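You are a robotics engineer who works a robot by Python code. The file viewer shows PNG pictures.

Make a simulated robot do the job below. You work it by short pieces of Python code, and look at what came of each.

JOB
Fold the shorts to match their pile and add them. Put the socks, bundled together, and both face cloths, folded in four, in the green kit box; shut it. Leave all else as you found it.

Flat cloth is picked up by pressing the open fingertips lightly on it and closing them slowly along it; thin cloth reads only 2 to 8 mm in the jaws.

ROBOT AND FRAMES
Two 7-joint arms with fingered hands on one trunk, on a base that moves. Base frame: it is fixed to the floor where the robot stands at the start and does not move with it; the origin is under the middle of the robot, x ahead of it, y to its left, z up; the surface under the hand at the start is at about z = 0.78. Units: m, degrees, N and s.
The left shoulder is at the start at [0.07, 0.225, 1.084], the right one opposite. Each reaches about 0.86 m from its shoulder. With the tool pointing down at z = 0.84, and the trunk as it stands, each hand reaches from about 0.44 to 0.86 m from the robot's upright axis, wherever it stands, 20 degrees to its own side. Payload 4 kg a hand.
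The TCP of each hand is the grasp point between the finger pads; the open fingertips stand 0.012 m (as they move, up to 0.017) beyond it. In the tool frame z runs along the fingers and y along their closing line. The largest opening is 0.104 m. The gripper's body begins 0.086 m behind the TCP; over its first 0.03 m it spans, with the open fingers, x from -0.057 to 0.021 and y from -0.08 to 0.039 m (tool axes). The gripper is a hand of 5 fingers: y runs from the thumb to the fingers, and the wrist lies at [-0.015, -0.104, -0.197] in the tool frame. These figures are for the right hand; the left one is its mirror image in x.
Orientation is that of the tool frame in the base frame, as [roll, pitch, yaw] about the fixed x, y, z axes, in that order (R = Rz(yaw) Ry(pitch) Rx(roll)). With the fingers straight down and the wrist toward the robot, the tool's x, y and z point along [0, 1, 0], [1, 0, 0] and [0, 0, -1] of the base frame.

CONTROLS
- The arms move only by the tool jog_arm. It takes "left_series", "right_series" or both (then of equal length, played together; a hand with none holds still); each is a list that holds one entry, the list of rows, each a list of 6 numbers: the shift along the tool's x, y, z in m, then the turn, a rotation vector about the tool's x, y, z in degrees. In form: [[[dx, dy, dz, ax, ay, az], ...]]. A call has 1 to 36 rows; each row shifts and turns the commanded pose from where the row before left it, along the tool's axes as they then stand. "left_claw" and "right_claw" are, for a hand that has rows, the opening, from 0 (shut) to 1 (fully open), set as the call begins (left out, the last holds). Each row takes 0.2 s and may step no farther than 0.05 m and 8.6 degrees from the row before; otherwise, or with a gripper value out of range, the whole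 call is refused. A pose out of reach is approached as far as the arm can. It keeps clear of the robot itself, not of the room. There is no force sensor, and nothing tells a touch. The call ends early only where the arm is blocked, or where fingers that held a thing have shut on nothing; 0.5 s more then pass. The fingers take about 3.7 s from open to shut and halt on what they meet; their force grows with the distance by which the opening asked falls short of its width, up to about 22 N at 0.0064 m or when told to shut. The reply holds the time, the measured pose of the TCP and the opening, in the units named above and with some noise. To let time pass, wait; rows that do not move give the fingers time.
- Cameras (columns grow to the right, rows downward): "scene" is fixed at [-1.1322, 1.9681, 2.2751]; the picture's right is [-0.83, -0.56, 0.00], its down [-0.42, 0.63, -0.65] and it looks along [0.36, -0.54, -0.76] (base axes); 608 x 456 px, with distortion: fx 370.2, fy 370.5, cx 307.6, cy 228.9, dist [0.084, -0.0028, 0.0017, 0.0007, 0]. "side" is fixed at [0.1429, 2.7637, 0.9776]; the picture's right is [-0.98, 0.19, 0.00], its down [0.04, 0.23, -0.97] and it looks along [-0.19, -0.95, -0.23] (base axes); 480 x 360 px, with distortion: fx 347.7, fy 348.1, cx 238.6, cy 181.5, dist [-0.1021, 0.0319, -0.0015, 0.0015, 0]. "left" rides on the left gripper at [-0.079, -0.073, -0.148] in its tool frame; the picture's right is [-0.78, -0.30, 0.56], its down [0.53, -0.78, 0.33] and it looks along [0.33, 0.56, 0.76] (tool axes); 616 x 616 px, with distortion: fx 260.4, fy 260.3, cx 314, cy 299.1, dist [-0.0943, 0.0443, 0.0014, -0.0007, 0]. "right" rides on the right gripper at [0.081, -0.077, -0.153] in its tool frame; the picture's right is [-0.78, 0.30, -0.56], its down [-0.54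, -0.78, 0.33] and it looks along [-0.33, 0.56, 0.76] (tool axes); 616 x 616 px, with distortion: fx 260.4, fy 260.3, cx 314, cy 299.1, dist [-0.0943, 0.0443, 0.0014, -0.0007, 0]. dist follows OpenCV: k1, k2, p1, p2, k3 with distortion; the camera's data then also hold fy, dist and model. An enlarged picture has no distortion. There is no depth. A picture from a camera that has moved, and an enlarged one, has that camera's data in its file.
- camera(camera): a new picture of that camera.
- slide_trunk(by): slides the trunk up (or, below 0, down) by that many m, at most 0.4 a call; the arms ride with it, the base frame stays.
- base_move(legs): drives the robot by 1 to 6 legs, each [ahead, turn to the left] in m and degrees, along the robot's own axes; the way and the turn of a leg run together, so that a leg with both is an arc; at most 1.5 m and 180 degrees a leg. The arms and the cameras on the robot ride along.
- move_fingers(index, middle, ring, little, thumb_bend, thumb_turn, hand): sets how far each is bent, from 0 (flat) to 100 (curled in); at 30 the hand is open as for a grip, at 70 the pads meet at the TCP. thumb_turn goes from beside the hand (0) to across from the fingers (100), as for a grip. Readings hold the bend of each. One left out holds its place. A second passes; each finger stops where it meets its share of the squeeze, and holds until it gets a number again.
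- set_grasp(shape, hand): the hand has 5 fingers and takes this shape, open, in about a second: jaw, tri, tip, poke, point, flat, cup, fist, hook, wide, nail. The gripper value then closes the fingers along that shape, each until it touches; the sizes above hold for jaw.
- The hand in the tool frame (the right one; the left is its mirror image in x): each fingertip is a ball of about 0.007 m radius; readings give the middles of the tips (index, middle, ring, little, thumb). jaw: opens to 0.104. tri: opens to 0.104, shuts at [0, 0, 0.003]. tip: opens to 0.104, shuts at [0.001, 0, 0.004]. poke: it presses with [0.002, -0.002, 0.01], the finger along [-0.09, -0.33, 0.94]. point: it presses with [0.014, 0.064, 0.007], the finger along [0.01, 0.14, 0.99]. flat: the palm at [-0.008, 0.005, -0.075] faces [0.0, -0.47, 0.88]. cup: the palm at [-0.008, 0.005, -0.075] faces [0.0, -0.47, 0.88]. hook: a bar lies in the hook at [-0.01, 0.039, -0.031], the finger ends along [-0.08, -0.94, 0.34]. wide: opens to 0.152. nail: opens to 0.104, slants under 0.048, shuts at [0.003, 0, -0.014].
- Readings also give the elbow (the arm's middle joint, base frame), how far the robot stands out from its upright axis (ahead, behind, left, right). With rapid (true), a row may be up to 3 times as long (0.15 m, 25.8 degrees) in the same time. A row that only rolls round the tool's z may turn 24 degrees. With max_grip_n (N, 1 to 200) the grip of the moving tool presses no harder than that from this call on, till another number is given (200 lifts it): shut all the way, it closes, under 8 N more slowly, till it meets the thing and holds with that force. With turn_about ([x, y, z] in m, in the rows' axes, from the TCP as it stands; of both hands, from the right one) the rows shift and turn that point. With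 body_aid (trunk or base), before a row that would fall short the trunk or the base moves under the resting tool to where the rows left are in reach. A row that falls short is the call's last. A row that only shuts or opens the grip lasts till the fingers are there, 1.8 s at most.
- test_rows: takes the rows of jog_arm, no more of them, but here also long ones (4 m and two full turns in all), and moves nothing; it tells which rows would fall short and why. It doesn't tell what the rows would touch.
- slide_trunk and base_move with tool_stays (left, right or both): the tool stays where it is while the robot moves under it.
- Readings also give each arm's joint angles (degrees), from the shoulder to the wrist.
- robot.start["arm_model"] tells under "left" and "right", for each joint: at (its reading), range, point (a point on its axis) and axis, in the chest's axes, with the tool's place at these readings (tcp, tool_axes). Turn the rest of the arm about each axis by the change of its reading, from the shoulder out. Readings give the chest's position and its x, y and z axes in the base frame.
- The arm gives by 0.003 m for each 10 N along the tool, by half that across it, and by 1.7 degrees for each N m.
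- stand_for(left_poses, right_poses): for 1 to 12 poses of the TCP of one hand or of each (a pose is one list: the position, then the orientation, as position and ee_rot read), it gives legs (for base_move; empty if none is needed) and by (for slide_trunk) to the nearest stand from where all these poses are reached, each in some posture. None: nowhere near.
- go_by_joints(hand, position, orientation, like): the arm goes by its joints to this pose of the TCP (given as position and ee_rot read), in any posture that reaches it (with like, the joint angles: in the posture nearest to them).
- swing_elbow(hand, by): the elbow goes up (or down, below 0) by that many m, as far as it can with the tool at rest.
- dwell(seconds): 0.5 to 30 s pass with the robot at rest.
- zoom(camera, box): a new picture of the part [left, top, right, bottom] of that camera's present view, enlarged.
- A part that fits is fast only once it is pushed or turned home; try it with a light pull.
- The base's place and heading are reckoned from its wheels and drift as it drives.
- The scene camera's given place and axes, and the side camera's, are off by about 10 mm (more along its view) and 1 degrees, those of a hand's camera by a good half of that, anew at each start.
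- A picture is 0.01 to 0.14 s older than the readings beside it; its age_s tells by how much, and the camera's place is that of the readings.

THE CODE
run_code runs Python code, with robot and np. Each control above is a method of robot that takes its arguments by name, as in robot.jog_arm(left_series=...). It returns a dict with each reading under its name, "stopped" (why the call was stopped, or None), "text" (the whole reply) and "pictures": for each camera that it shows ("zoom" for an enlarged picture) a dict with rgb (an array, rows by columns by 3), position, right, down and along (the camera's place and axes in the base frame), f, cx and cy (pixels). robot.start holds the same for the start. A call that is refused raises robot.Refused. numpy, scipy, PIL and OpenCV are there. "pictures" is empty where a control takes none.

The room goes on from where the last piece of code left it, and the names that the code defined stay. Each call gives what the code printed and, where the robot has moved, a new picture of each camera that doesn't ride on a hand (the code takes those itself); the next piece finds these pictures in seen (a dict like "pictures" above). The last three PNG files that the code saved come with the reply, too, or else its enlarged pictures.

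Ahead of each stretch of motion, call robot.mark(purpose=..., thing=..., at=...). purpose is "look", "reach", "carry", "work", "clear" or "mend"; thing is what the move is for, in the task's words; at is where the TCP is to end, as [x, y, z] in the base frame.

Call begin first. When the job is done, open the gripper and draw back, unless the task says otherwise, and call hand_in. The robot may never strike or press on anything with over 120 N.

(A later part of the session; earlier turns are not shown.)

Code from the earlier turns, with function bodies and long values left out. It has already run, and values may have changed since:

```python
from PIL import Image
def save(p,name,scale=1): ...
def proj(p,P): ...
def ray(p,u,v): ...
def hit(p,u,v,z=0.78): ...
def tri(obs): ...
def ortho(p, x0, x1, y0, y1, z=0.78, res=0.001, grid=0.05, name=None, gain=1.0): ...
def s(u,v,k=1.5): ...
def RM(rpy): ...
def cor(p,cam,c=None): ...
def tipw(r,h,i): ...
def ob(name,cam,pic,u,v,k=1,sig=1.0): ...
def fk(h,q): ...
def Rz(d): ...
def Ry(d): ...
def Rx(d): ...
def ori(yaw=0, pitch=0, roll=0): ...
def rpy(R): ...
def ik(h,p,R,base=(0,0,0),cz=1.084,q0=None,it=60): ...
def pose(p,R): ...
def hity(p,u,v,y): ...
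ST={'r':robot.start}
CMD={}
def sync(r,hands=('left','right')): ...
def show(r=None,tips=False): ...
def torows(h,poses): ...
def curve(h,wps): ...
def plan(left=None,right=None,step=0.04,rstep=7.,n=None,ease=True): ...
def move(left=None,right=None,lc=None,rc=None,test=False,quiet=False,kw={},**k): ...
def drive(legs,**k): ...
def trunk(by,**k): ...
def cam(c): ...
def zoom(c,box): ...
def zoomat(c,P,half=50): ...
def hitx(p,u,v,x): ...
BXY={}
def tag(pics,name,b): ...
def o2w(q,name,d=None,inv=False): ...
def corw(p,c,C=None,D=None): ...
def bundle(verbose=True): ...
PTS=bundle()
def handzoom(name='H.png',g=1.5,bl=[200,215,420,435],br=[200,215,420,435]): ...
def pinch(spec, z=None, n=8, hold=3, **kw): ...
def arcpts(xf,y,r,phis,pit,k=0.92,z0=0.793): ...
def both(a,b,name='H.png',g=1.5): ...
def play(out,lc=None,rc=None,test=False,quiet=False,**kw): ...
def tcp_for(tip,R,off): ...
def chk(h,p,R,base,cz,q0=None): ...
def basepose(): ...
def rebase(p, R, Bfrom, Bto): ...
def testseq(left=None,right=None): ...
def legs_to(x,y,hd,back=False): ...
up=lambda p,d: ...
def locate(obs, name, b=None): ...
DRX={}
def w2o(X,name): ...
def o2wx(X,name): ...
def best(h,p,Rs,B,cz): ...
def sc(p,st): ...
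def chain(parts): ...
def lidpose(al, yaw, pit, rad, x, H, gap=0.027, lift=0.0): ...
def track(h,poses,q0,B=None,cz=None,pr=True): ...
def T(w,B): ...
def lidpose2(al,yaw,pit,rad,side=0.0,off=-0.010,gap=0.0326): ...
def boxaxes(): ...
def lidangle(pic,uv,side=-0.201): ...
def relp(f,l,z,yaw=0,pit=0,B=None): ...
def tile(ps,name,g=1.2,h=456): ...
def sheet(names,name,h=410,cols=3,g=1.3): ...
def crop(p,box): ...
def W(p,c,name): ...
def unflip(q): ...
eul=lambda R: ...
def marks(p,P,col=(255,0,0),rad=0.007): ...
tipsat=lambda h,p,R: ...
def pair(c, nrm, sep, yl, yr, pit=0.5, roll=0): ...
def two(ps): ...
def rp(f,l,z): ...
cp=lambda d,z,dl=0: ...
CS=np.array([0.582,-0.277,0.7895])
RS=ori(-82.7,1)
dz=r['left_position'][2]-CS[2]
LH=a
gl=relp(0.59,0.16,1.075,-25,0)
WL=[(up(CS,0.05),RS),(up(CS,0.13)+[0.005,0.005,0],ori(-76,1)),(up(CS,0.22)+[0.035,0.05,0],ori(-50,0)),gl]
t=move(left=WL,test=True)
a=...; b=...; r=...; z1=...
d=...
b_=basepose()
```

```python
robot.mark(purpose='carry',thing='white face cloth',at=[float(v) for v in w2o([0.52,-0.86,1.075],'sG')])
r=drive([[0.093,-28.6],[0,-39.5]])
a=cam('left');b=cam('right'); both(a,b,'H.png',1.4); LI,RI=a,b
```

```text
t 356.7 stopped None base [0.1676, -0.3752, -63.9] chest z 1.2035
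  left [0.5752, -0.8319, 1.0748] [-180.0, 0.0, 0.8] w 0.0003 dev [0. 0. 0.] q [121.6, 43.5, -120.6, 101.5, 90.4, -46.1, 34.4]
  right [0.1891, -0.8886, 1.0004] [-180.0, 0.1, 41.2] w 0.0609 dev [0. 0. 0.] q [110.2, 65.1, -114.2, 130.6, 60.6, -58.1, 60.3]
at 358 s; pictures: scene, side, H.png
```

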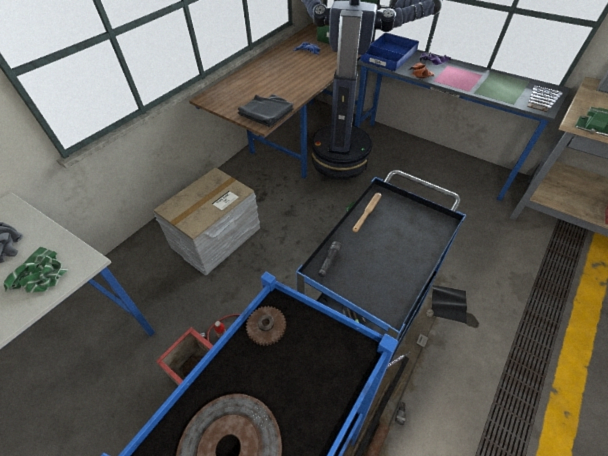

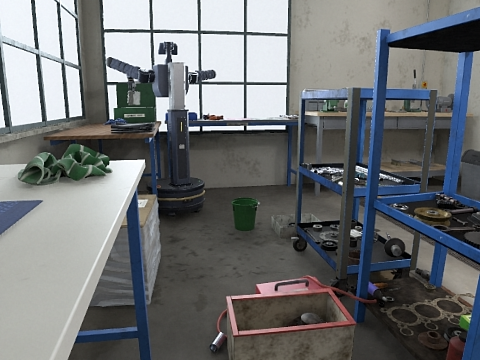

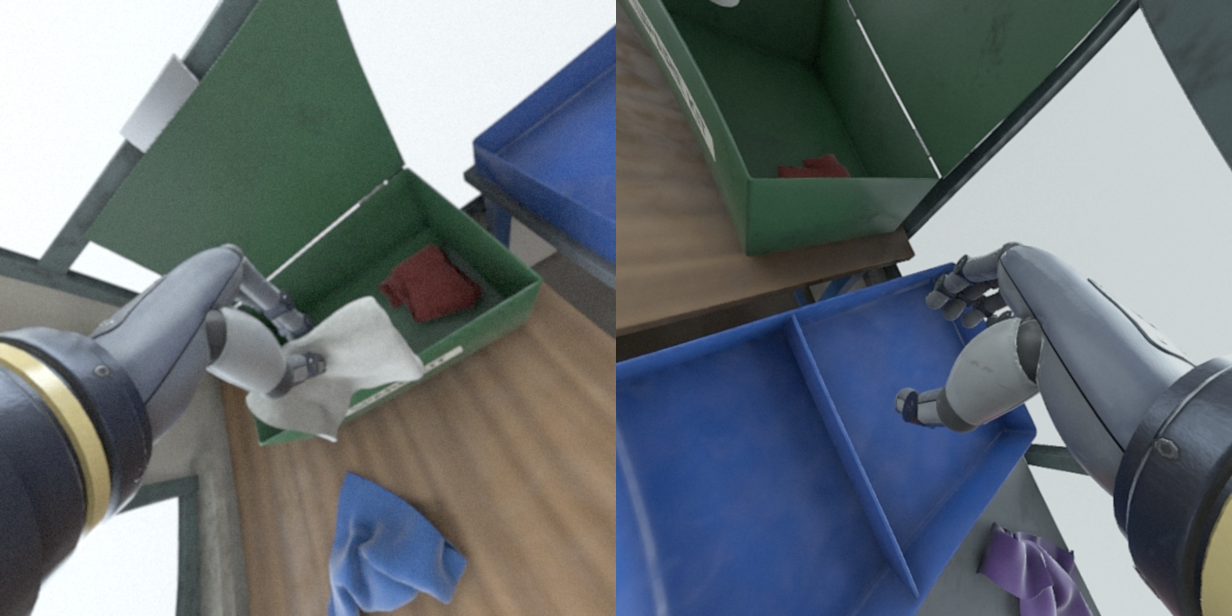

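```python
d=locate([('left',LI,540,279,PTS['boxTFR']),('left',LI,405,168,PTS['boxTBR']),('left',LI,260,444,PTS['boxTFL']),('left',LI,527,322,PTS['boxBFR']),('left',LI,347,471,PTS['bl1']),('right',RI,133,178,PTS['boxTFR']),('right',RI,324,178,PTS['boxTBR']),('right',RI,131,255,PTS['boxBFR'])],'sI')
b_=basepose(); print('base world',o2wx([b_[0],b_[1],0],'sI'),b_[2]+np.degrees(d[2]))
Aw=W(LI,'left','sI')
im=ortho(Aw,0.28,0.78,-1.15,-0.78,z=0.79,res=0.001,grid=0.05,gain=1.6); im2=ortho(Aw,0.28,0.78,-1.15,-0.78,z=0.93,res=0.001,grid=0.05,gain=1.6)
Image.fromarray(np.hstack([im,im2])).resize((1110,750)).save('O.png')
ZI=zoom('left',[300,450,480,616]); save(ZI,'Z.png')
def wp(x,y,z,yaw,pit,name='sI',roll=0): return w2o(np.array([x,y,z],float),name), ori(yaw-np.degrees(DRX[name][2]),pit,roll)
WL=[wp(0.60,-0.885,1.06,-90,0),wp(0.632,-0.90,0.99,-90,-3),wp(0.635,-0.905,0.915,-90,-6),wp(0.635,-0.935,0.875,-90,-12),wp(0.635,-0.97,0.84,-90,-20),wp(0.635,-0.995,0.818,-90,-25)]
t=move(left=WL,test=True)
track('left',WL,np.array(ST['r']['left_joint angles']))
```

```text
drift [-0.026   0.0108] -4.084490791513025 res [ 6.1 -0.4  2.4 -0.9 -1.9  0.6 -2.8 -1.7 -0.7  0.  -0.5 -0.1 -1.1 -1.1  2.7 -0.4]
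base world [ 0.1456 -0.3631  0.    ] -67.97552088741165
left hand would fall short: row 10, 11 (row 10: the arm is stretched; short by 0.036 m and 6.0 degrees; no clear posture reaches the last pose from here; it does with the base 0.1 m ahead and 0.0 to the left and the trunk moved by -0.15; with body_aid the robot looks for a place from which the rows are in reach)
left fingertips at the last pose, as now bent (base frame): [[0.698, -0.968, 0.816], [0.711, -0.966, 0.815], [0.732, -0.967, 0.819], [0.748, -0.972, 0.829], [0.702, -0.95, 0.824]]
   e0.000 m 55 [ 98  47 -92  85  84 -58  19] elbow [ 0.71 -0.45  1.23]
   e0.000 m 56 [ 84  44 -82  74  80 -59  10] elbow [ 0.71 -0.47  1.18]
   e0.000 m 58 [ 75  39 -77  67  75 -57   6] elbow [ 0.69 -0.49  1.14]
   e0.000 m 43 [ 73  26 -73  45  75 -61  -5] elbow [ 0.65 -0.54  1.12]
   e0.034 m 16 [ 75  11 -73  18  76 -62 -17] elbow [ 0.58 -0.6   1.12]
   e0.082 m 16 [ 73   9 -76  18  76 -63 -14] elbow [ 0.57 -0.61  1.11]
at 359 s; pictures: scene, side, O.png, Z.png
```

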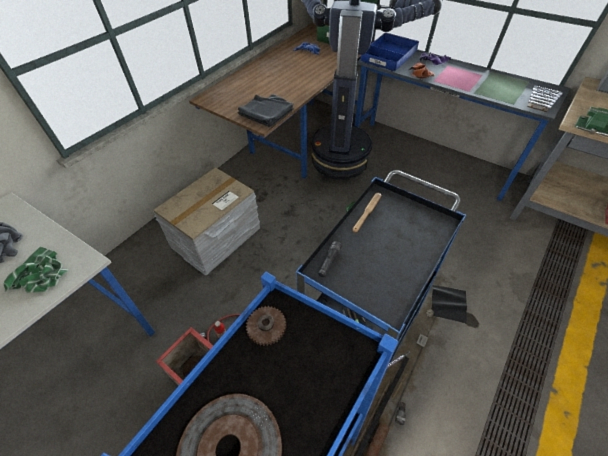

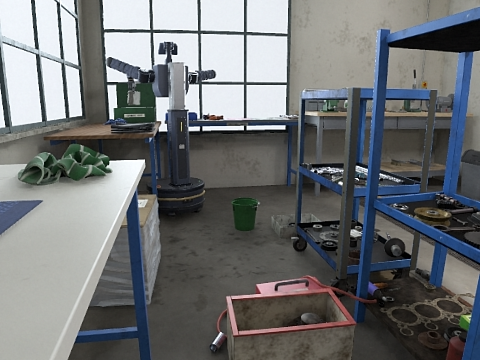

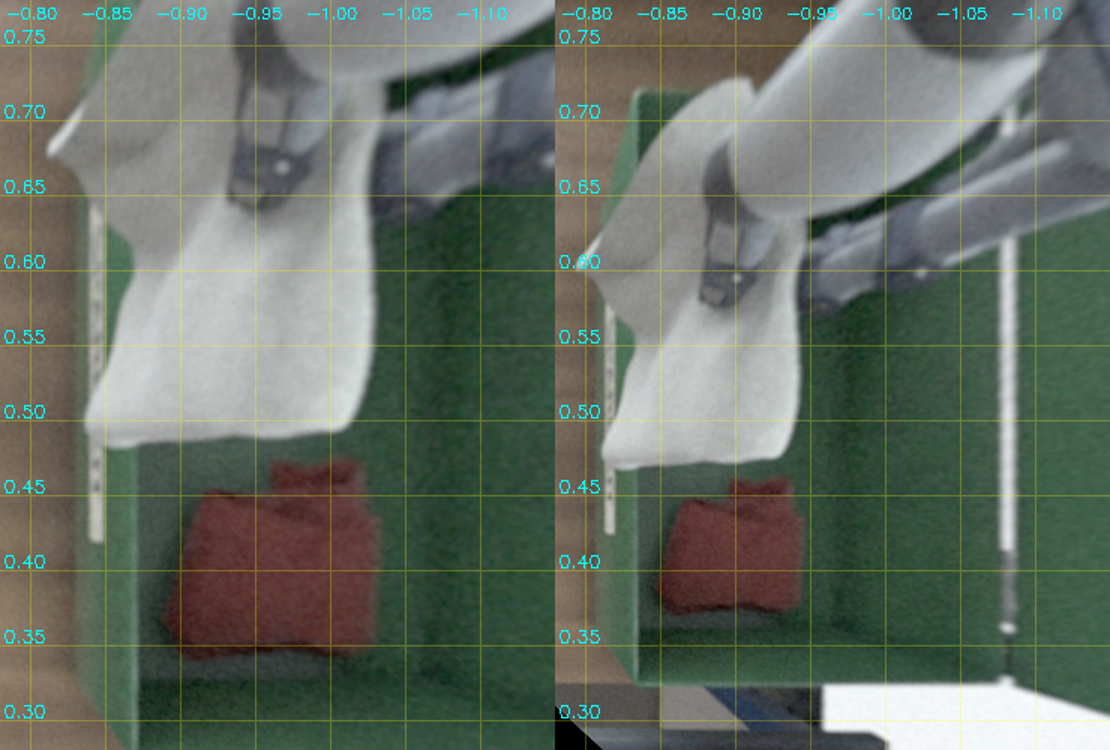

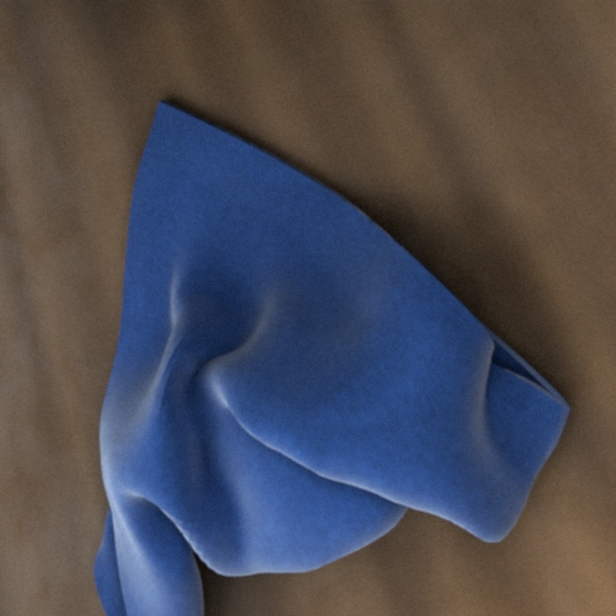

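```python
def boxpath(x,name,zf=0.0):
    return [wp(x-0.02,-0.89,1.065,-90,0,name),wp(x,-0.895,1.01,-90,0,name),wp(x,-0.88,0.94+zf,-90,-3,name),wp(x,-0.882,0.895+zf,-90,-6,name),wp(x,-0.917,0.873+zf,-90,-10,name),wp(x,-0.955,0.847+zf,-90,-13,name),wp(x,-0.984,0.824+zf,-90,-15,name)]
WL=boxpath(0.642,'sI'); qL=np.array(ST['r']['left_joint angles'])
for dh in (-10,-15,-20):
    Bt=basepose()+[0,0,dh]; print(dh); track('left',WL[::2],qL,Bt)
```

```text
-10
   e0.000 m 54 [ 99  64 -92  90  84 -60  17] elbow [ 0.73 -0.45  1.23]
   e0.000 m 57 [ 78  64 -84  87  77 -52  14] elbow [ 0.73 -0.45  1.17]
   e0.000 m 60 [ 70  51 -78  68  77 -55   6] elbow [ 0.7  -0.51  1.13]
   e0.000 m 19 [ 71  24 -69  21  79 -57 -19] elbow [ 0.6  -0.63  1.11]
-15
   e0.000 m 50 [101  72 -93  94  83 -61  17] elbow [ 0.73 -0.45  1.22]
   e0.000 m 53 [ 77  73 -85  91  78 -50  15] elbow [ 0.73 -0.45  1.18]
   e0.000 m 61 [ 68  60 -78  73  78 -54   8] elbow [ 0.71 -0.52  1.14]
   e0.000 m 35 [ 68  37 -71  37  79 -57 -10] elbow [ 0.64 -0.62  1.11]
-20
   e0.000 m 46 [102  81 -94  98  83 -62  17] elbow [ 0.73 -0.46  1.22]
   e0.000 m 49 [ 78  81 -86  95  79 -48  15] elbow [ 0.73 -0.45  1.19]
   e0.000 m 64 [ 67  68 -79  78  80 -51   9] elbow [ 0.71 -0.52  1.15]
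   e0.000 m 44 [ 65  47 -72  46  81 -56  -6] elbow [ 0.65 -0.61  1.11]
at 359 s; pictures: none, as the robot has not moved
```

```python
robot.mark(purpose='carry',thing='white face cloth',at=[float(v) for v in CMD['left'][0]])
r=drive([[0,-16]],tool_stays='left')
a=cam('left');b=cam('right'); both(a,b,'H.png',1.4); LJ,RJ=a,b
DRX['sJ']=DRX['sI'].copy(); BXY['sJ']=BXY['sI']
print({k:np.round(proj(W(LJ,'left','sJ'),PTS[k])) for k in ('boxTFR','boxTBR','boxTFL','boxBFR','bl1')})
print({k:np.round(proj(W(RJ,'right','sJ'),PTS[k])) for k in ('boxTFR','boxTBR','boxBFR')})
```

```text
t 362.1 stopped None base [0.1697, -0.3724, -79.7] chest z 1.2041
  left [0.5766, -0.8308, 1.0754] [179.9, -0.1, 1.1] w 0.0003 dev [0. 0. 0.] q [131.0, 71.0, -125.2, 114.9, 81.5, -57.4, 37.1]
  right [0.0481, -0.8742, 1.0001] [-179.9, -0.1, 25.1] w 0.0609 dev [0. 0. 0.] q [109.4, 65.2, -113.4, 130.6, 60.5, -58.5, 60.5]
{'boxTFR': array([549., 277.]), 'boxTBR': array([409., 166.]), 'boxTFL': array([259., 443.]), 'boxBFR': array([526., 320.]), 'bl1': array([347., 470.])}
{'boxTFR': array([-107.,  -14.]), 'boxTBR': array([224.,  63.]), 'boxBFR': array([ 29., 177.])}
at 362 s; pictures: scene, side, H.png
```

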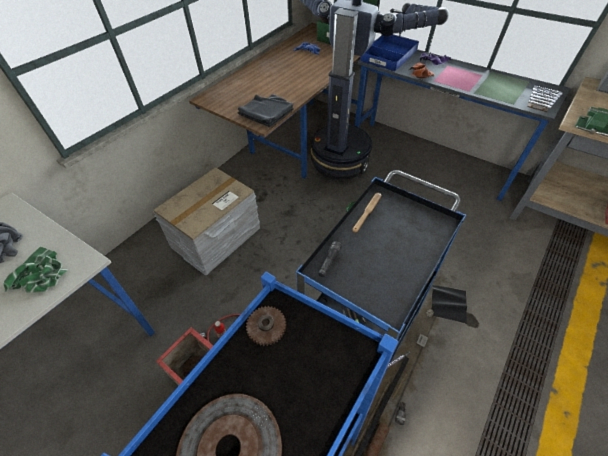

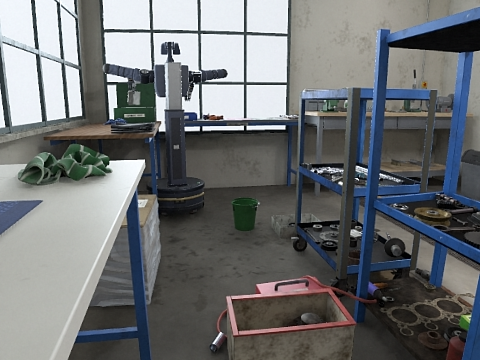

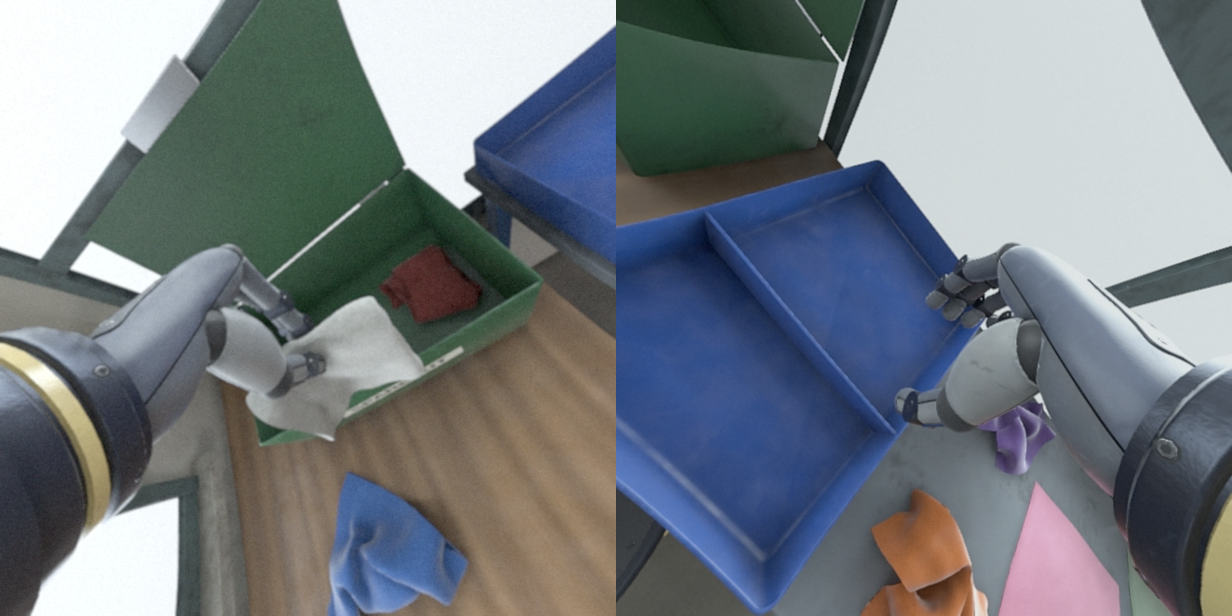

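```python
d=locate([('left',LJ,541,281,PTS['boxTFR']),('left',LJ,405,168,PTS['boxTBR']),('left',LJ,260,446,PTS['boxTFL']),('left',LJ,528,324,PTS['boxBFR']),('left',LJ,348,473,PTS['bl1']),('right',RJ,223,62,PTS['boxTBR']),('right',RJ,21,177,PTS['boxBFR'])],'sJ')
WL=boxpath(0.642,'sJ')
out=chain([dict(left=WL[:3],step=0.03),dict(left=WL[3:],step=0.018)])
t=play(out,test=True)
if 'every row is in reach' in t:
    robot.mark(purpose='carry',thing='white face cloth',at=[float(v) for v in WL[-1][0]])
    r=play(out,quiet=True); show(r,tips=True)
    a=cam('left'); Image.fromarray((255*(a['rgb']/255.)**(1/1.4)).astype('uint8')).resize((924,924),Image.LANCZOS).save('H.png')
```

```text
drift [-0.0277  0.0069] -4.126415850960874 res [ 9.1  0.4  4.7 -0.  -1.2  0.4 -1.1 -1.4 -0.9 -0.1 -2.6 -0.5  2.1 -0.5]
every row is in reach
left fingertips at the last pose, as now bent (base frame): [[0.706, -0.952, 0.821], [0.719, -0.951, 0.82], [0.74, -0.952, 0.824], [0.755, -0.954, 0.835], [0.71, -0.934, 0.826]]
t 367.0 stopped None base [0.1697, -0.3724, -79.7] chest z 1.2032
  left [0.7128, -0.953, 0.8239] [-165.0, 0.2, 4.1] w 0.0 dev [ 0.1  0.4 -0.1] q [80.4, 39.9, -109.4, 40.0, 109.7, -46.4, -10.3]
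     [71.0, 72.0, 72.0, 72.0, 59.0, 100.0] [[-0.0057, -0.0007, 0.003], [0.0064, -0.0012, 0.0043], [0.0276, 0.0003, -0.0001], [0.0431, 0.0013, -0.0125], [-0.0006, -0.0209, 0.0025]]
  right [0.0482, -0.8742, 1.0002] [-179.9, -0.1, 25.1] w 0.0609 dev [0.1 0.  0.1] q [109.5, 65.2, -113.4, 130.6, 60.6, -58.5, 60.4]
     [46.0, 46.0, 46.0, 46.0, 47.0, 100.0] [[0.0057, 0.0375, 0.0039], [-0.0111, 0.038, 0.0043], [-0.0284, 0.0398, -0.0004], [-0.043, 0.0411, -0.0124], [-0.0001, -0.039, 0.0043]]
at 367 s; pictures: scene, side, H.png
```

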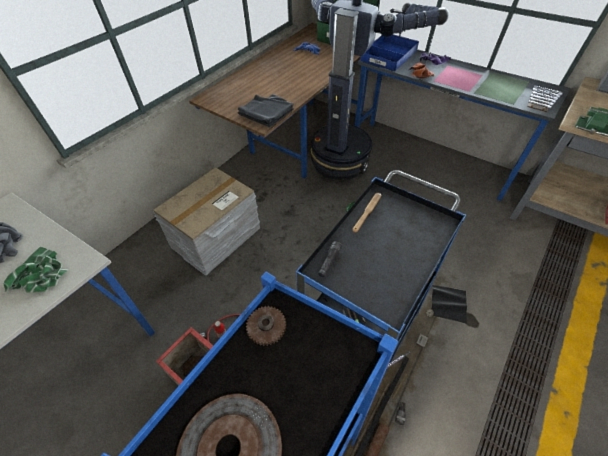

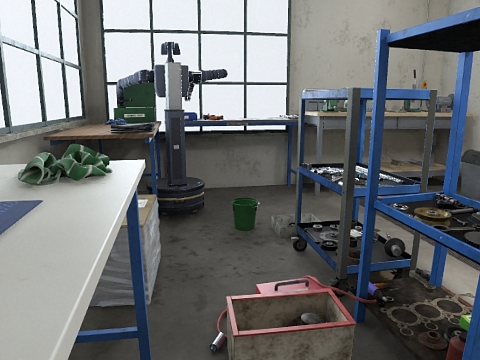

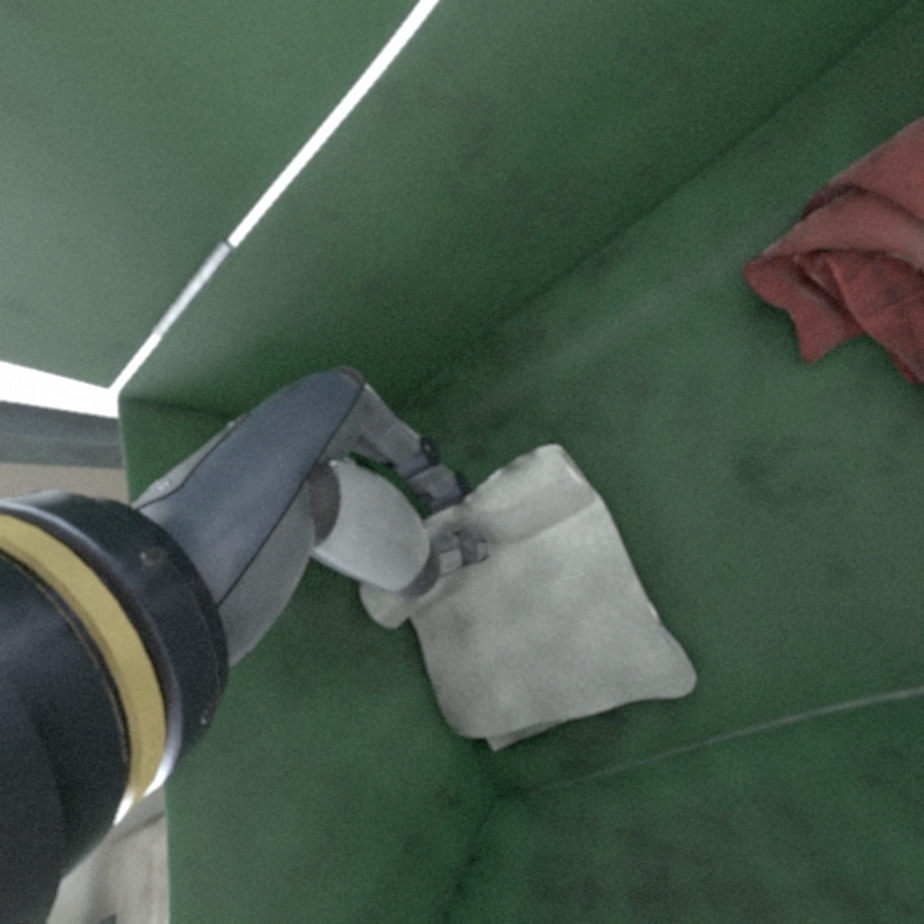

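```python
x=0.642
W_a=[wp(x,-0.990,0.830,-90,-14,'sJ')]
W_b=[wp(x,-0.998,0.855,-90,-10,'sJ'),wp(x,-0.995,0.90,-90,-4,'sJ'),wp(x-0.01,-0.97,0.96,-90,0,'sJ')]
out=chain([dict(left=W_a,n=7),dict(left=W_b,step=0.022)])
t=play(out,test=True)
if 'every row is in reach' in t:
    robot.mark(purpose='clear',thing='white face cloth',at=[float(v) for v in W_b[-1][0]])
    r=play(out,lc=0.42,quiet=True); show(r,tips=True)
    a=cam('left'); Image.fromarray((255*(a['rgb']/255.)**(1/1.4)).astype('uint8')).resize((924,924),Image.LANCZOS).save('H.png')
    ortho(W(a,'left','sJ'),0.30,0.76,-1.12,-0.80,z=0.80,res=0.0007,grid=0.05,gain=1.5,name='O.png')
```

```text
every row is in reach
left fingertips at the last pose, as now bent (base frame): [[0.695, -0.94, 0.957], [0.708, -0.939, 0.956], [0.729, -0.938, 0.96], [0.744, -0.938, 0.972], [0.7, -0.919, 0.957]]
t 370.5 stopped None base [0.1697, -0.3724, -79.7] chest z 1.204
  left [0.7014, -0.9397, 0.9598] [-180.0, -0.1, 4.0] w 0.0441 dev [-0.4  0.5 -0.2] q [102.5, 58.9, -118.2, 75.7, 93.4, -38.3, 11.7]
     [53.0, 53.0, 53.0, 53.0, 54.0, 100.0] [[-0.0055, 0.0288, 0.0042], [0.0109, 0.0294, 0.0041], [0.0267, 0.0293, 0.0], [0.0429, 0.0309, -0.0116], [0.0001, -0.0301, 0.0022]]
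  right [0.0484, -0.8743, 1.0003] [-179.9, -0.1, 25.1] w 0.0609 dev [ 0.3 -0.1  0.2] q [109.4, 65.2, -113.4, 130.6, 60.5, -58.5, 60.5]
     [46.0, 46.0, 46.0, 46.0, 47.0, 100.0] [[0.0057, 0.0375, 0.0039], [-0.0111, 0.038, 0.0043], [-0.0284, 0.0398, -0.0004], [-0.043, 0.0411, -0.0124], [-0.0001, -0.039, 0.0043]]
at 370 s; pictures: scene, side, H.png, O.png
```

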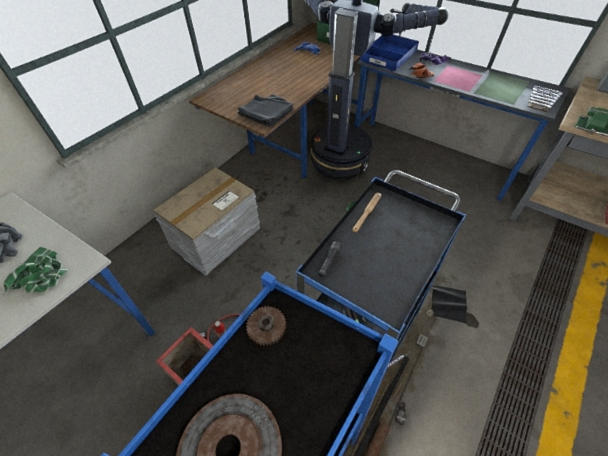

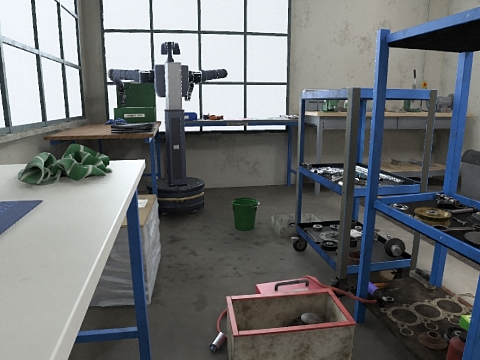

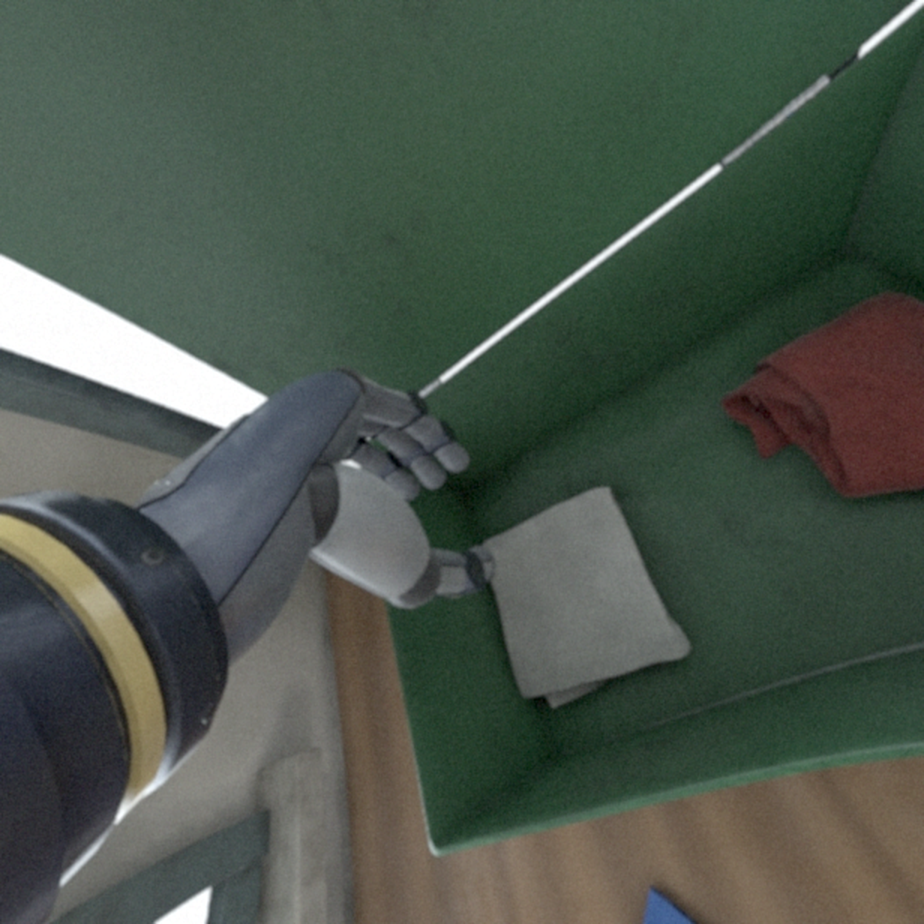

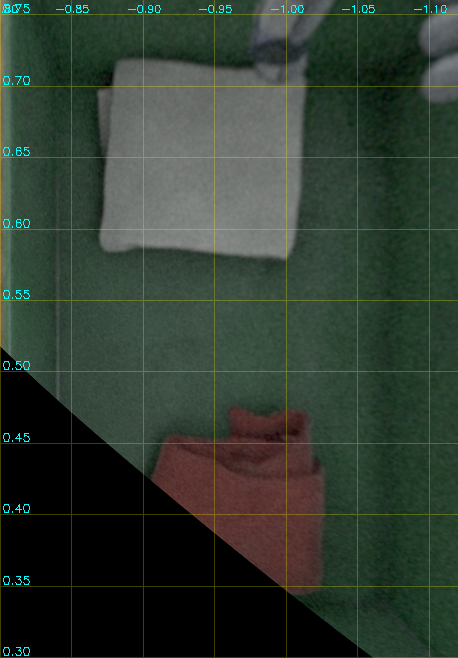

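```python
WL=[wp(0.64,-0.92,1.0,-85,0,'sJ'),wp(0.70,-0.78,1.0,-55,0,'sJ'),wp(0.785,-0.60,0.93,-22,0,'sJ')]
t=move(left=WL,test=True)
track('left',WL,np.array(ST['r']['left_joint angles']))
for dh in (20,40,56): track('left',WL[-1:],np.array(ST['r']['left_joint angles']),basepose()+[0,0,dh])
```

```text
every row is in reach
left fingertips at the last pose, as now bent (base frame): [[0.853, -0.575, 0.926], [0.858, -0.558, 0.926], [0.863, -0.543, 0.93], [0.87, -0.529, 0.942], [0.798, -0.551, 0.927]]
   e0.000 m 55 [ 91  70 -92  89  77 -54  21] elbow [ 0.73 -0.47  1.2 ]
   e0.000 m 32 [ 82  93 -83 112  60 -65  55] elbow [ 0.73 -0.35  1.21]
   e0.000 m 24 [ 65 116 -90 120  47 -57  87] elbow [ 0.69 -0.24  1.26]
   e0.000 m 32 [ 84  82 -97 112  46 -70  83] elbow [ 0.71 -0.21  1.19]
   e0.000 m 46 [ 86  49 -97  96  49 -69  79] elbow [ 0.7  -0.21  1.18]
   e0.000 m 46 [ 86  23 -97  78  53 -65  72] elbow [ 0.65 -0.22  1.18]
at 370 s; pictures: scene, side
```

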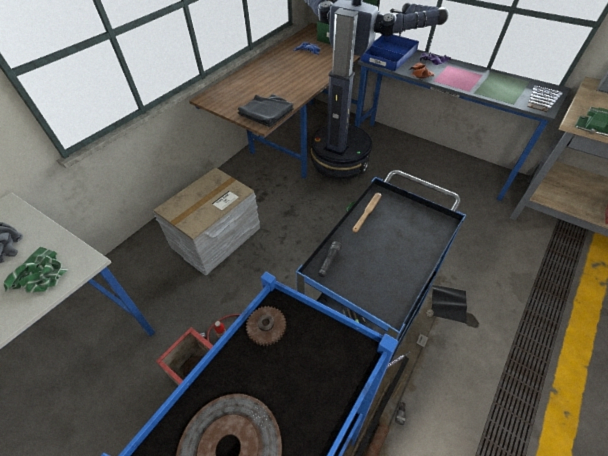

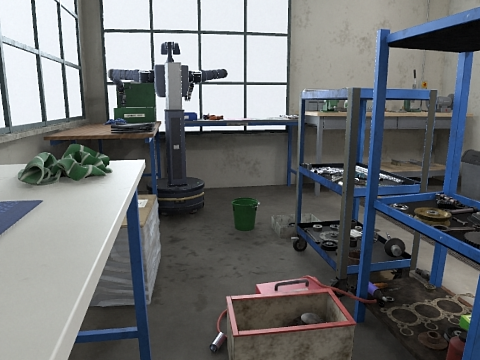

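```python
robot.mark(purpose='reach',thing='blue face cloth',at=[float(v) for v in WL[-1][0]])
r=move(left=WL,lc=0.5,quiet=True); show(r)
r=drive([[0,56]],tool_stays='left')
a=cam('left');b=cam('right'); both(a,b,'H.png',1.3); LK,RK=a,b
```

```text
t 373.6 stopped None base [0.1697, -0.3724, -79.7] chest z 1.2041
  left [0.8274, -0.5598, 0.9297] [179.8, 0.1, 71.9] w 0.0504 dev [-0.3  0.3 -0.3] q [116.1, 122.8, -118.7, 120.3, 41.3, -75.0, 66.5]
  right [0.0482, -0.8742, 1.0001] [-179.9, -0.1, 25.1] w 0.0609 dev [0.1 0.  0. ] q [109.4, 65.2, -113.4, 130.6, 60.4, -58.4, 60.5]
t 382.1 stopped None base [0.169, -0.3727, -26.0] chest z 1.2049
  left [0.8195, -0.5863, 0.9298] [179.8, 0.0, 69.8] w 0.0504 dev [0. 0. 0.] q [99.9, 18.8, -120.6, 78.3, 64.9, -52.5, 81.2]
  right [0.5013, -0.7691, 1.0004] [-179.8, -0.1, 78.8] w 0.0609 dev [0. 0. 0.] q [108.5, 65.3, -112.4, 130.5, 60.5, -58.8, 60.2]
at 382 s; pictures: scene, side, H.png
```

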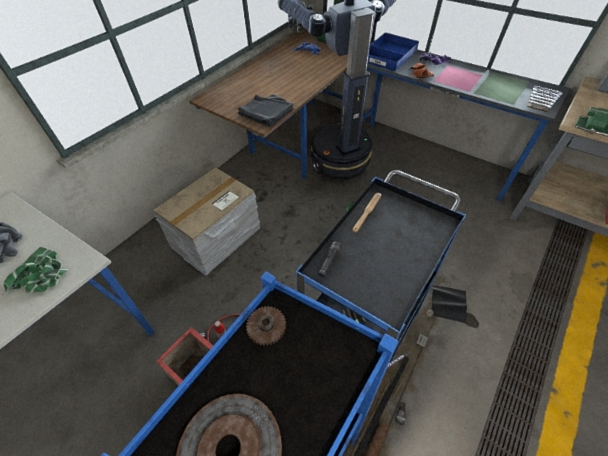

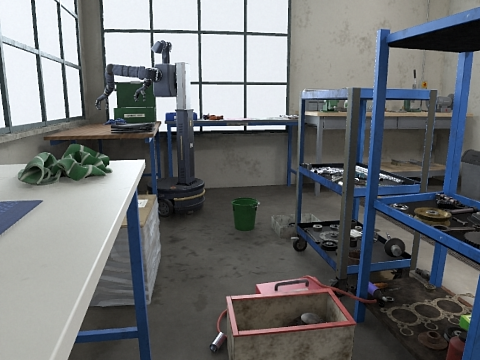

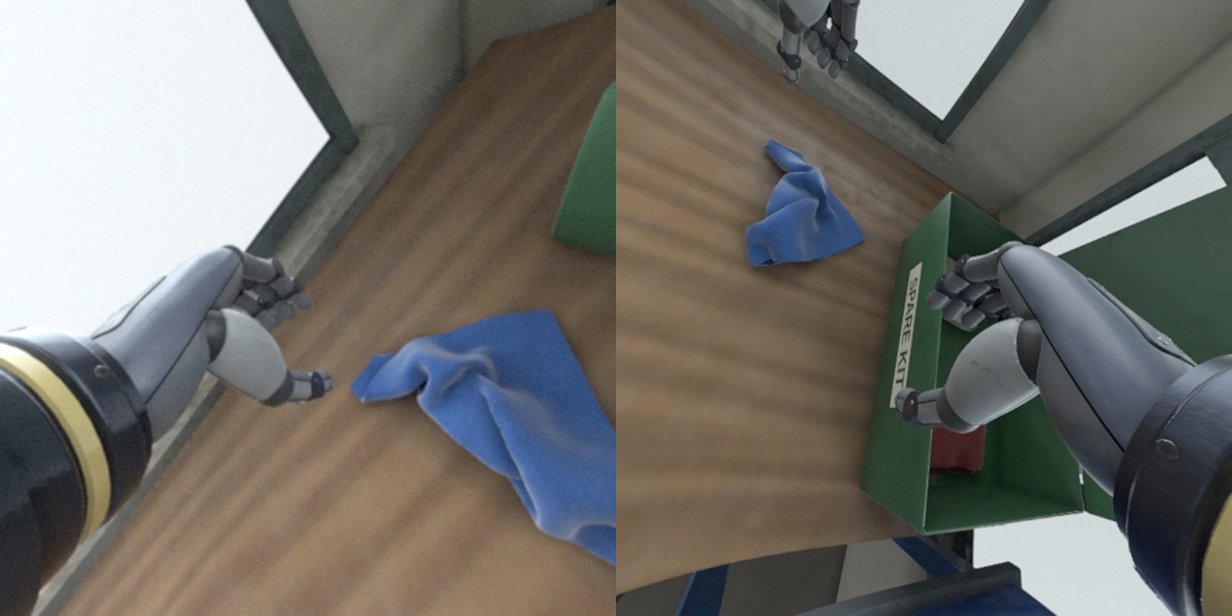

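```python
ZK1=zoom('left',[340,310,480,450]); ZK2_=zoom('left',[430,280,610,460]); ZK3=zoom('right',[120,130,260,270])
tile([ZK1,ZK2_,ZK3],'Z.png',1.25,h=616)
d=locate([('right',RK,335,191,PTS['boxTFL']),('right',RK,307,532,PTS['boxTFR']),('right',RK,245,486,PTS['boxBFR']),('right',RK,288,242,PTS['boxBFL']),('right',RK,466,512,PTS['boxTBR']),('left',LK,552,238,PTS['boxBFL']),('left',LK,552,310,PTS['bl1']),('right',RK,248,239,PTS['bl1'])],'sK')
b_=basepose(); print('base world',o2wx([b_[0],b_[1],0],'sK'),b_[2]+np.degrees(d[2]))
print(w2o(PTS['bl1'],'sK'),w2o(PTS['bl2'],'sK'))
i1=ortho(cor(LK,'left'),0.58,0.86,-0.80,-0.52,z=0.79,res=0.0005,grid=0.02,gain=1.3); i2=ortho(cor(ZK3,'right'),0.58,0.86,-0.80,-0.52,z=0.79,res=0.0005,grid=0.02,gain=1.3)
Image.fromarray(np.hstack([i1,i2])).save('O.png')
```

```text
drift [-0.0211  0.0119] -3.4569583642557977 res [ 0.4 -1.1 -0.6  8.1  0.8  1.8 -0.  -1.1  3.1 -0.2 -0.7 -1.5 -1.7  0.2  1.2  0.6]
base world [ 0.15  -0.362  0.   ] -29.43267302326188
[ 0.7282 -0.7419  0.7835] [ 0.8188 -0.5441  0.7905]
at 382 s; pictures: Z.png, O.png
```

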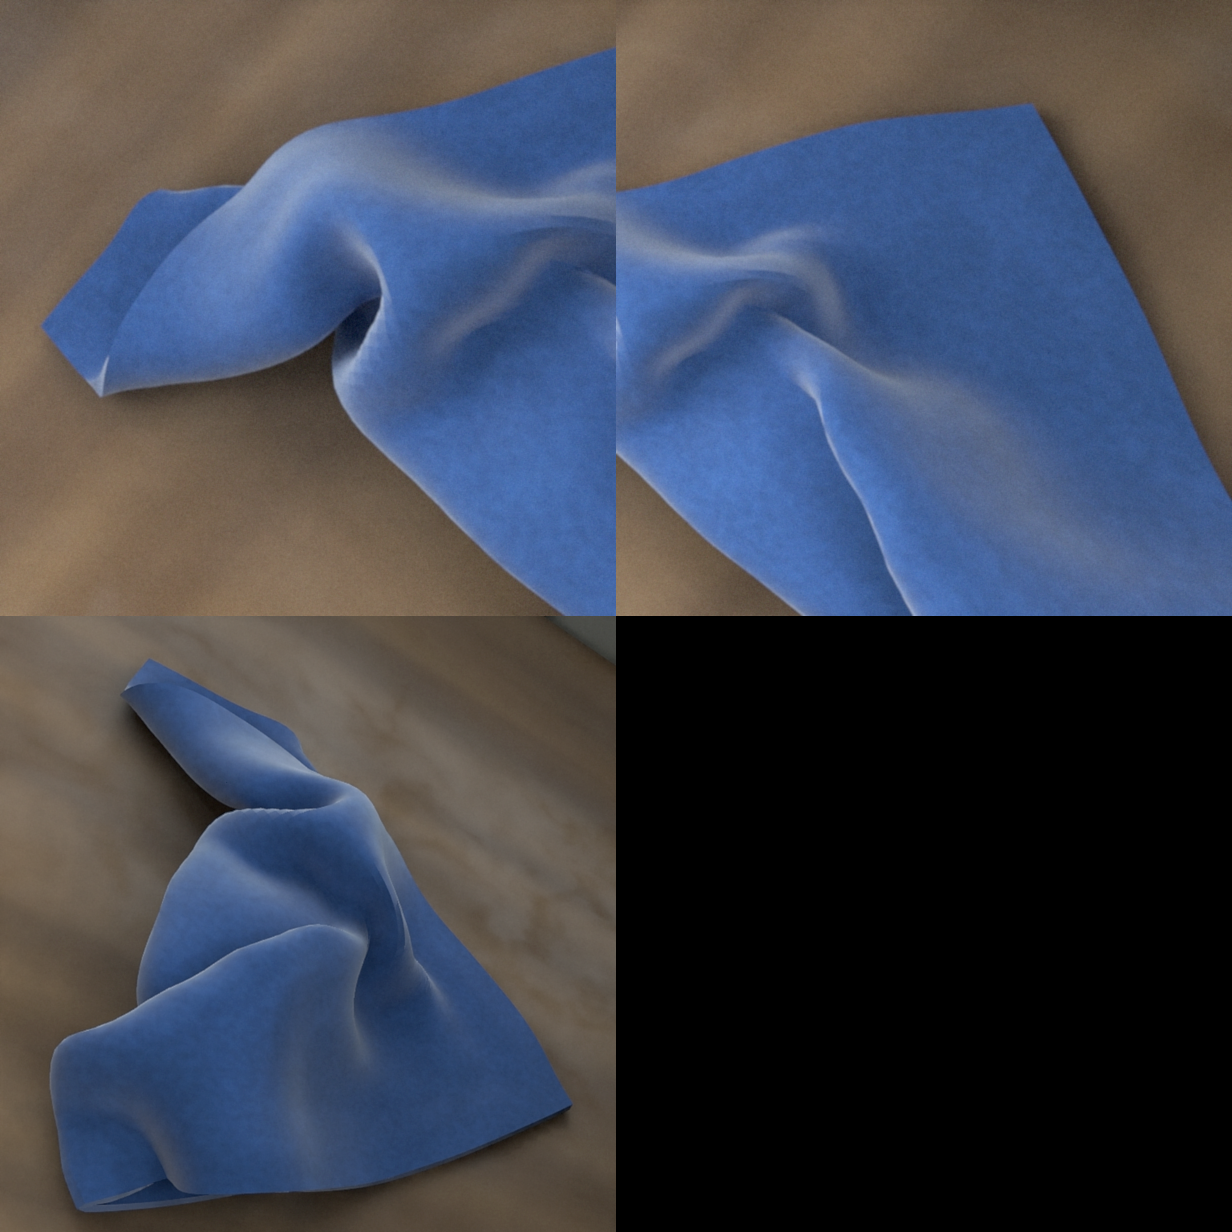

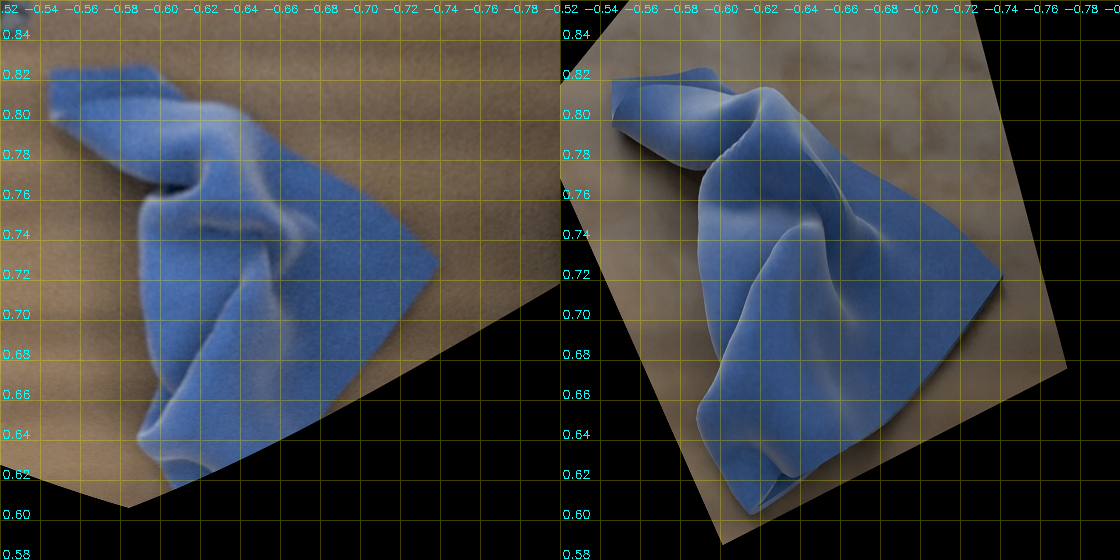

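```python
k1=cor(ZK1,'left');k2=cor(ZK2_,'left');k3=cor(ZK3,'right')
b2,e=tri([(k1,42,327),(k3,149,43)]); print('bl2',b2,e)
print('foldpt',tri([(k1,103,395),(k3,122,77)]))
b1,e=tri([(k2,416,103),(k3,571,489)]); print('bl1',b1,e)
print('flap',tri([(k1,157,190),(k3,285,110)]))
PL=np.array([0.803,-0.565,0.789]); RLb=ori(-14,0.5)
PR=np.array([b1[0]-0.002,b1[1]+0.033,0.789]); RRb=ori(4,0.5)
def tipsfor(h,p,R,w):
    g=w/2+0.0075; sx=1 if h=='right' else -1
    return [p+R@np.array(t) for t in ([0.006*sx,g,0.004],[-0.011*sx,g,0.004],[-0.027*sx,g,0],[0,-g,0.003])]+[p]
Image.fromarray((255*(np.hstack([marks(k1,tipsfor('left',PL,RLb,0.052)),marks(k2,tipsfor('right',PR,RRb,0.046))])/255.)**(1/1.25)).astype('uint8')).save('H.png')
```

```text
bl2 [ 0.8262 -0.5435  0.7841] [0.9330459061971512, 0.9618658971990716]
foldpt (array([ 0.7987, -0.5458,  0.7894]), [0.01313541409459513, 0.013142603755178405])
bl1 [ 0.7293 -0.743   0.7815] [0.67582375268798, 0.45598076814096195]
flap (array([ 0.8241, -0.5948,  0.7922]), [8.383984844561951, 7.360259543445372])
at 382 s; pictures: H.png
```

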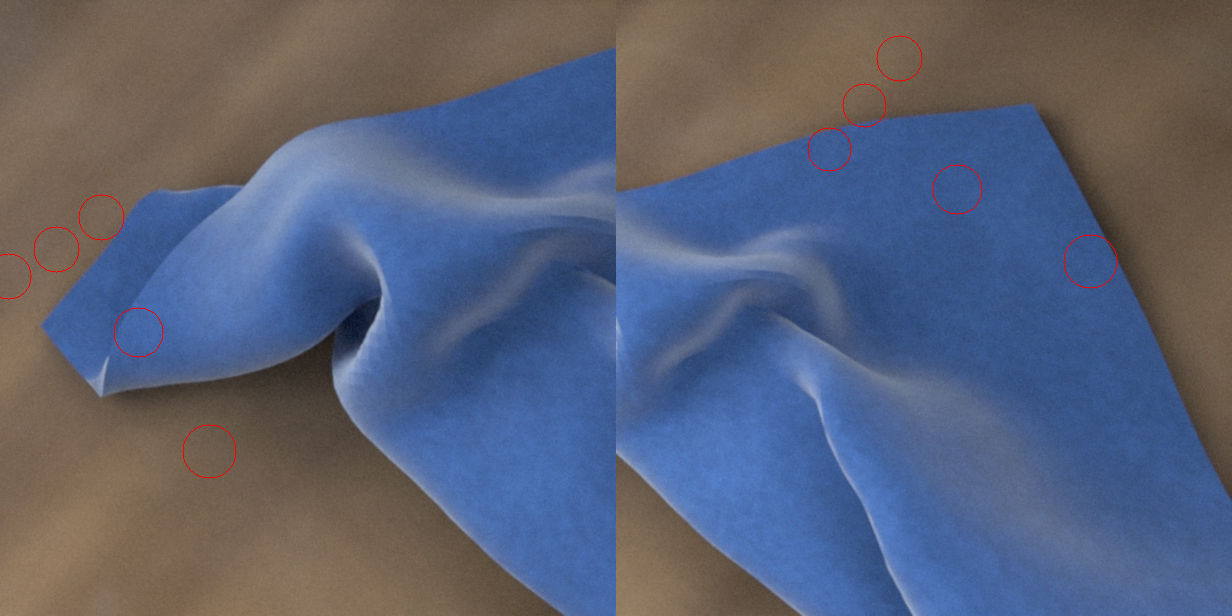

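```python
PL=np.array([0.804,-0.562,0.7895]); PR=np.array([0.7275,-0.711,0.7895])
WL=[(up(PL,0.11)+[0.008,-0.01,0],ori(-18,0.5)),(up(PL,0.07),RLb),(up(PL,0.03),RLb)]
WR=[(np.array([0.66,-0.725,0.95]),ori(-2,0.5)),(up(PR,0.08)+[-0.008,0,0],RRb),(up(PR,0.03),RRb)]
t=move(left=WL+[(PL,RLb)],right=WR+[(PR,RRb)],test=True)
if 'every row is in reach' in t:
    robot.mark(purpose='reach',thing='blue face cloth',at=[float(v) for v in PR])
    r=move(left=WL,right=WR,lc=0.5,rc=0.44,step=0.035,quiet=True); show(r,tips=True)
    zl=cor(zoom('left',[220,240,460,480]),'left'); zr=cor(zoom('right',[150,240,390,480]),'right')
    Image.fromarray((255*(np.hstack([marks(zl,tipsat('left',PL,RLb)+[PL]),marks(zr,tipsat('right',PR,RRb)+[PR])])/255.)**(1/1.25)).astype('uint8')).save('H.png')
```

```text
every row is in reach
left fingertips at the last pose, as now bent (base frame): [[0.835, -0.576, 0.786], [0.839, -0.56, 0.786], [0.843, -0.544, 0.79], [0.848, -0.529, 0.802], [0.772, -0.554, 0.786]]
right fingertips at the last pose, as now bent (base frame): [[0.765, -0.703, 0.786], [0.766, -0.72, 0.786], [0.768, -0.737, 0.79], [0.771, -0.751, 0.802], [0.688, -0.714, 0.786]]
t 384.7 stopped None base [0.169, -0.3727, -26.0] chest z 1.205
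  left [0.8041, -0.5623, 0.8201] [179.4, 0.1, 76.0] w 0.0504 dev [ 0.1 -0.3  0.6] q [88.6, 17.8, -123.8, 77.2, 50.5, -52.0, 98.1]
     [50.0, 50.0, 50.0, 50.0, 51.0, 100.0] [[-0.0061, 0.033, 0.0037], [0.011, 0.0324, 0.0041], [0.0271, 0.0328, 0.0004], [0.0428, 0.0347, -0.0111], [0.0001, -0.0327, 0.0028]]
  right [0.7271, -0.7115, 0.8191] [179.7, 0.0, 93.9] w 0.0453 dev [-0.4 -0.5 -0.4] q [82.0, 22.2, -112.4, 73.1, 63.3, -31.2, 41.4]
     [53.0, 52.0, 52.0, 52.0, 53.0, 100.0] [[0.0058, 0.0291, 0.0048], [-0.0116, 0.0298, 0.0036], [-0.028, 0.0308, -0.0004], [-0.0436, 0.0326, -0.0125], [0.0003, -0.0308, 0.0034]]
at 385 s; pictures: scene, side, H.png
```

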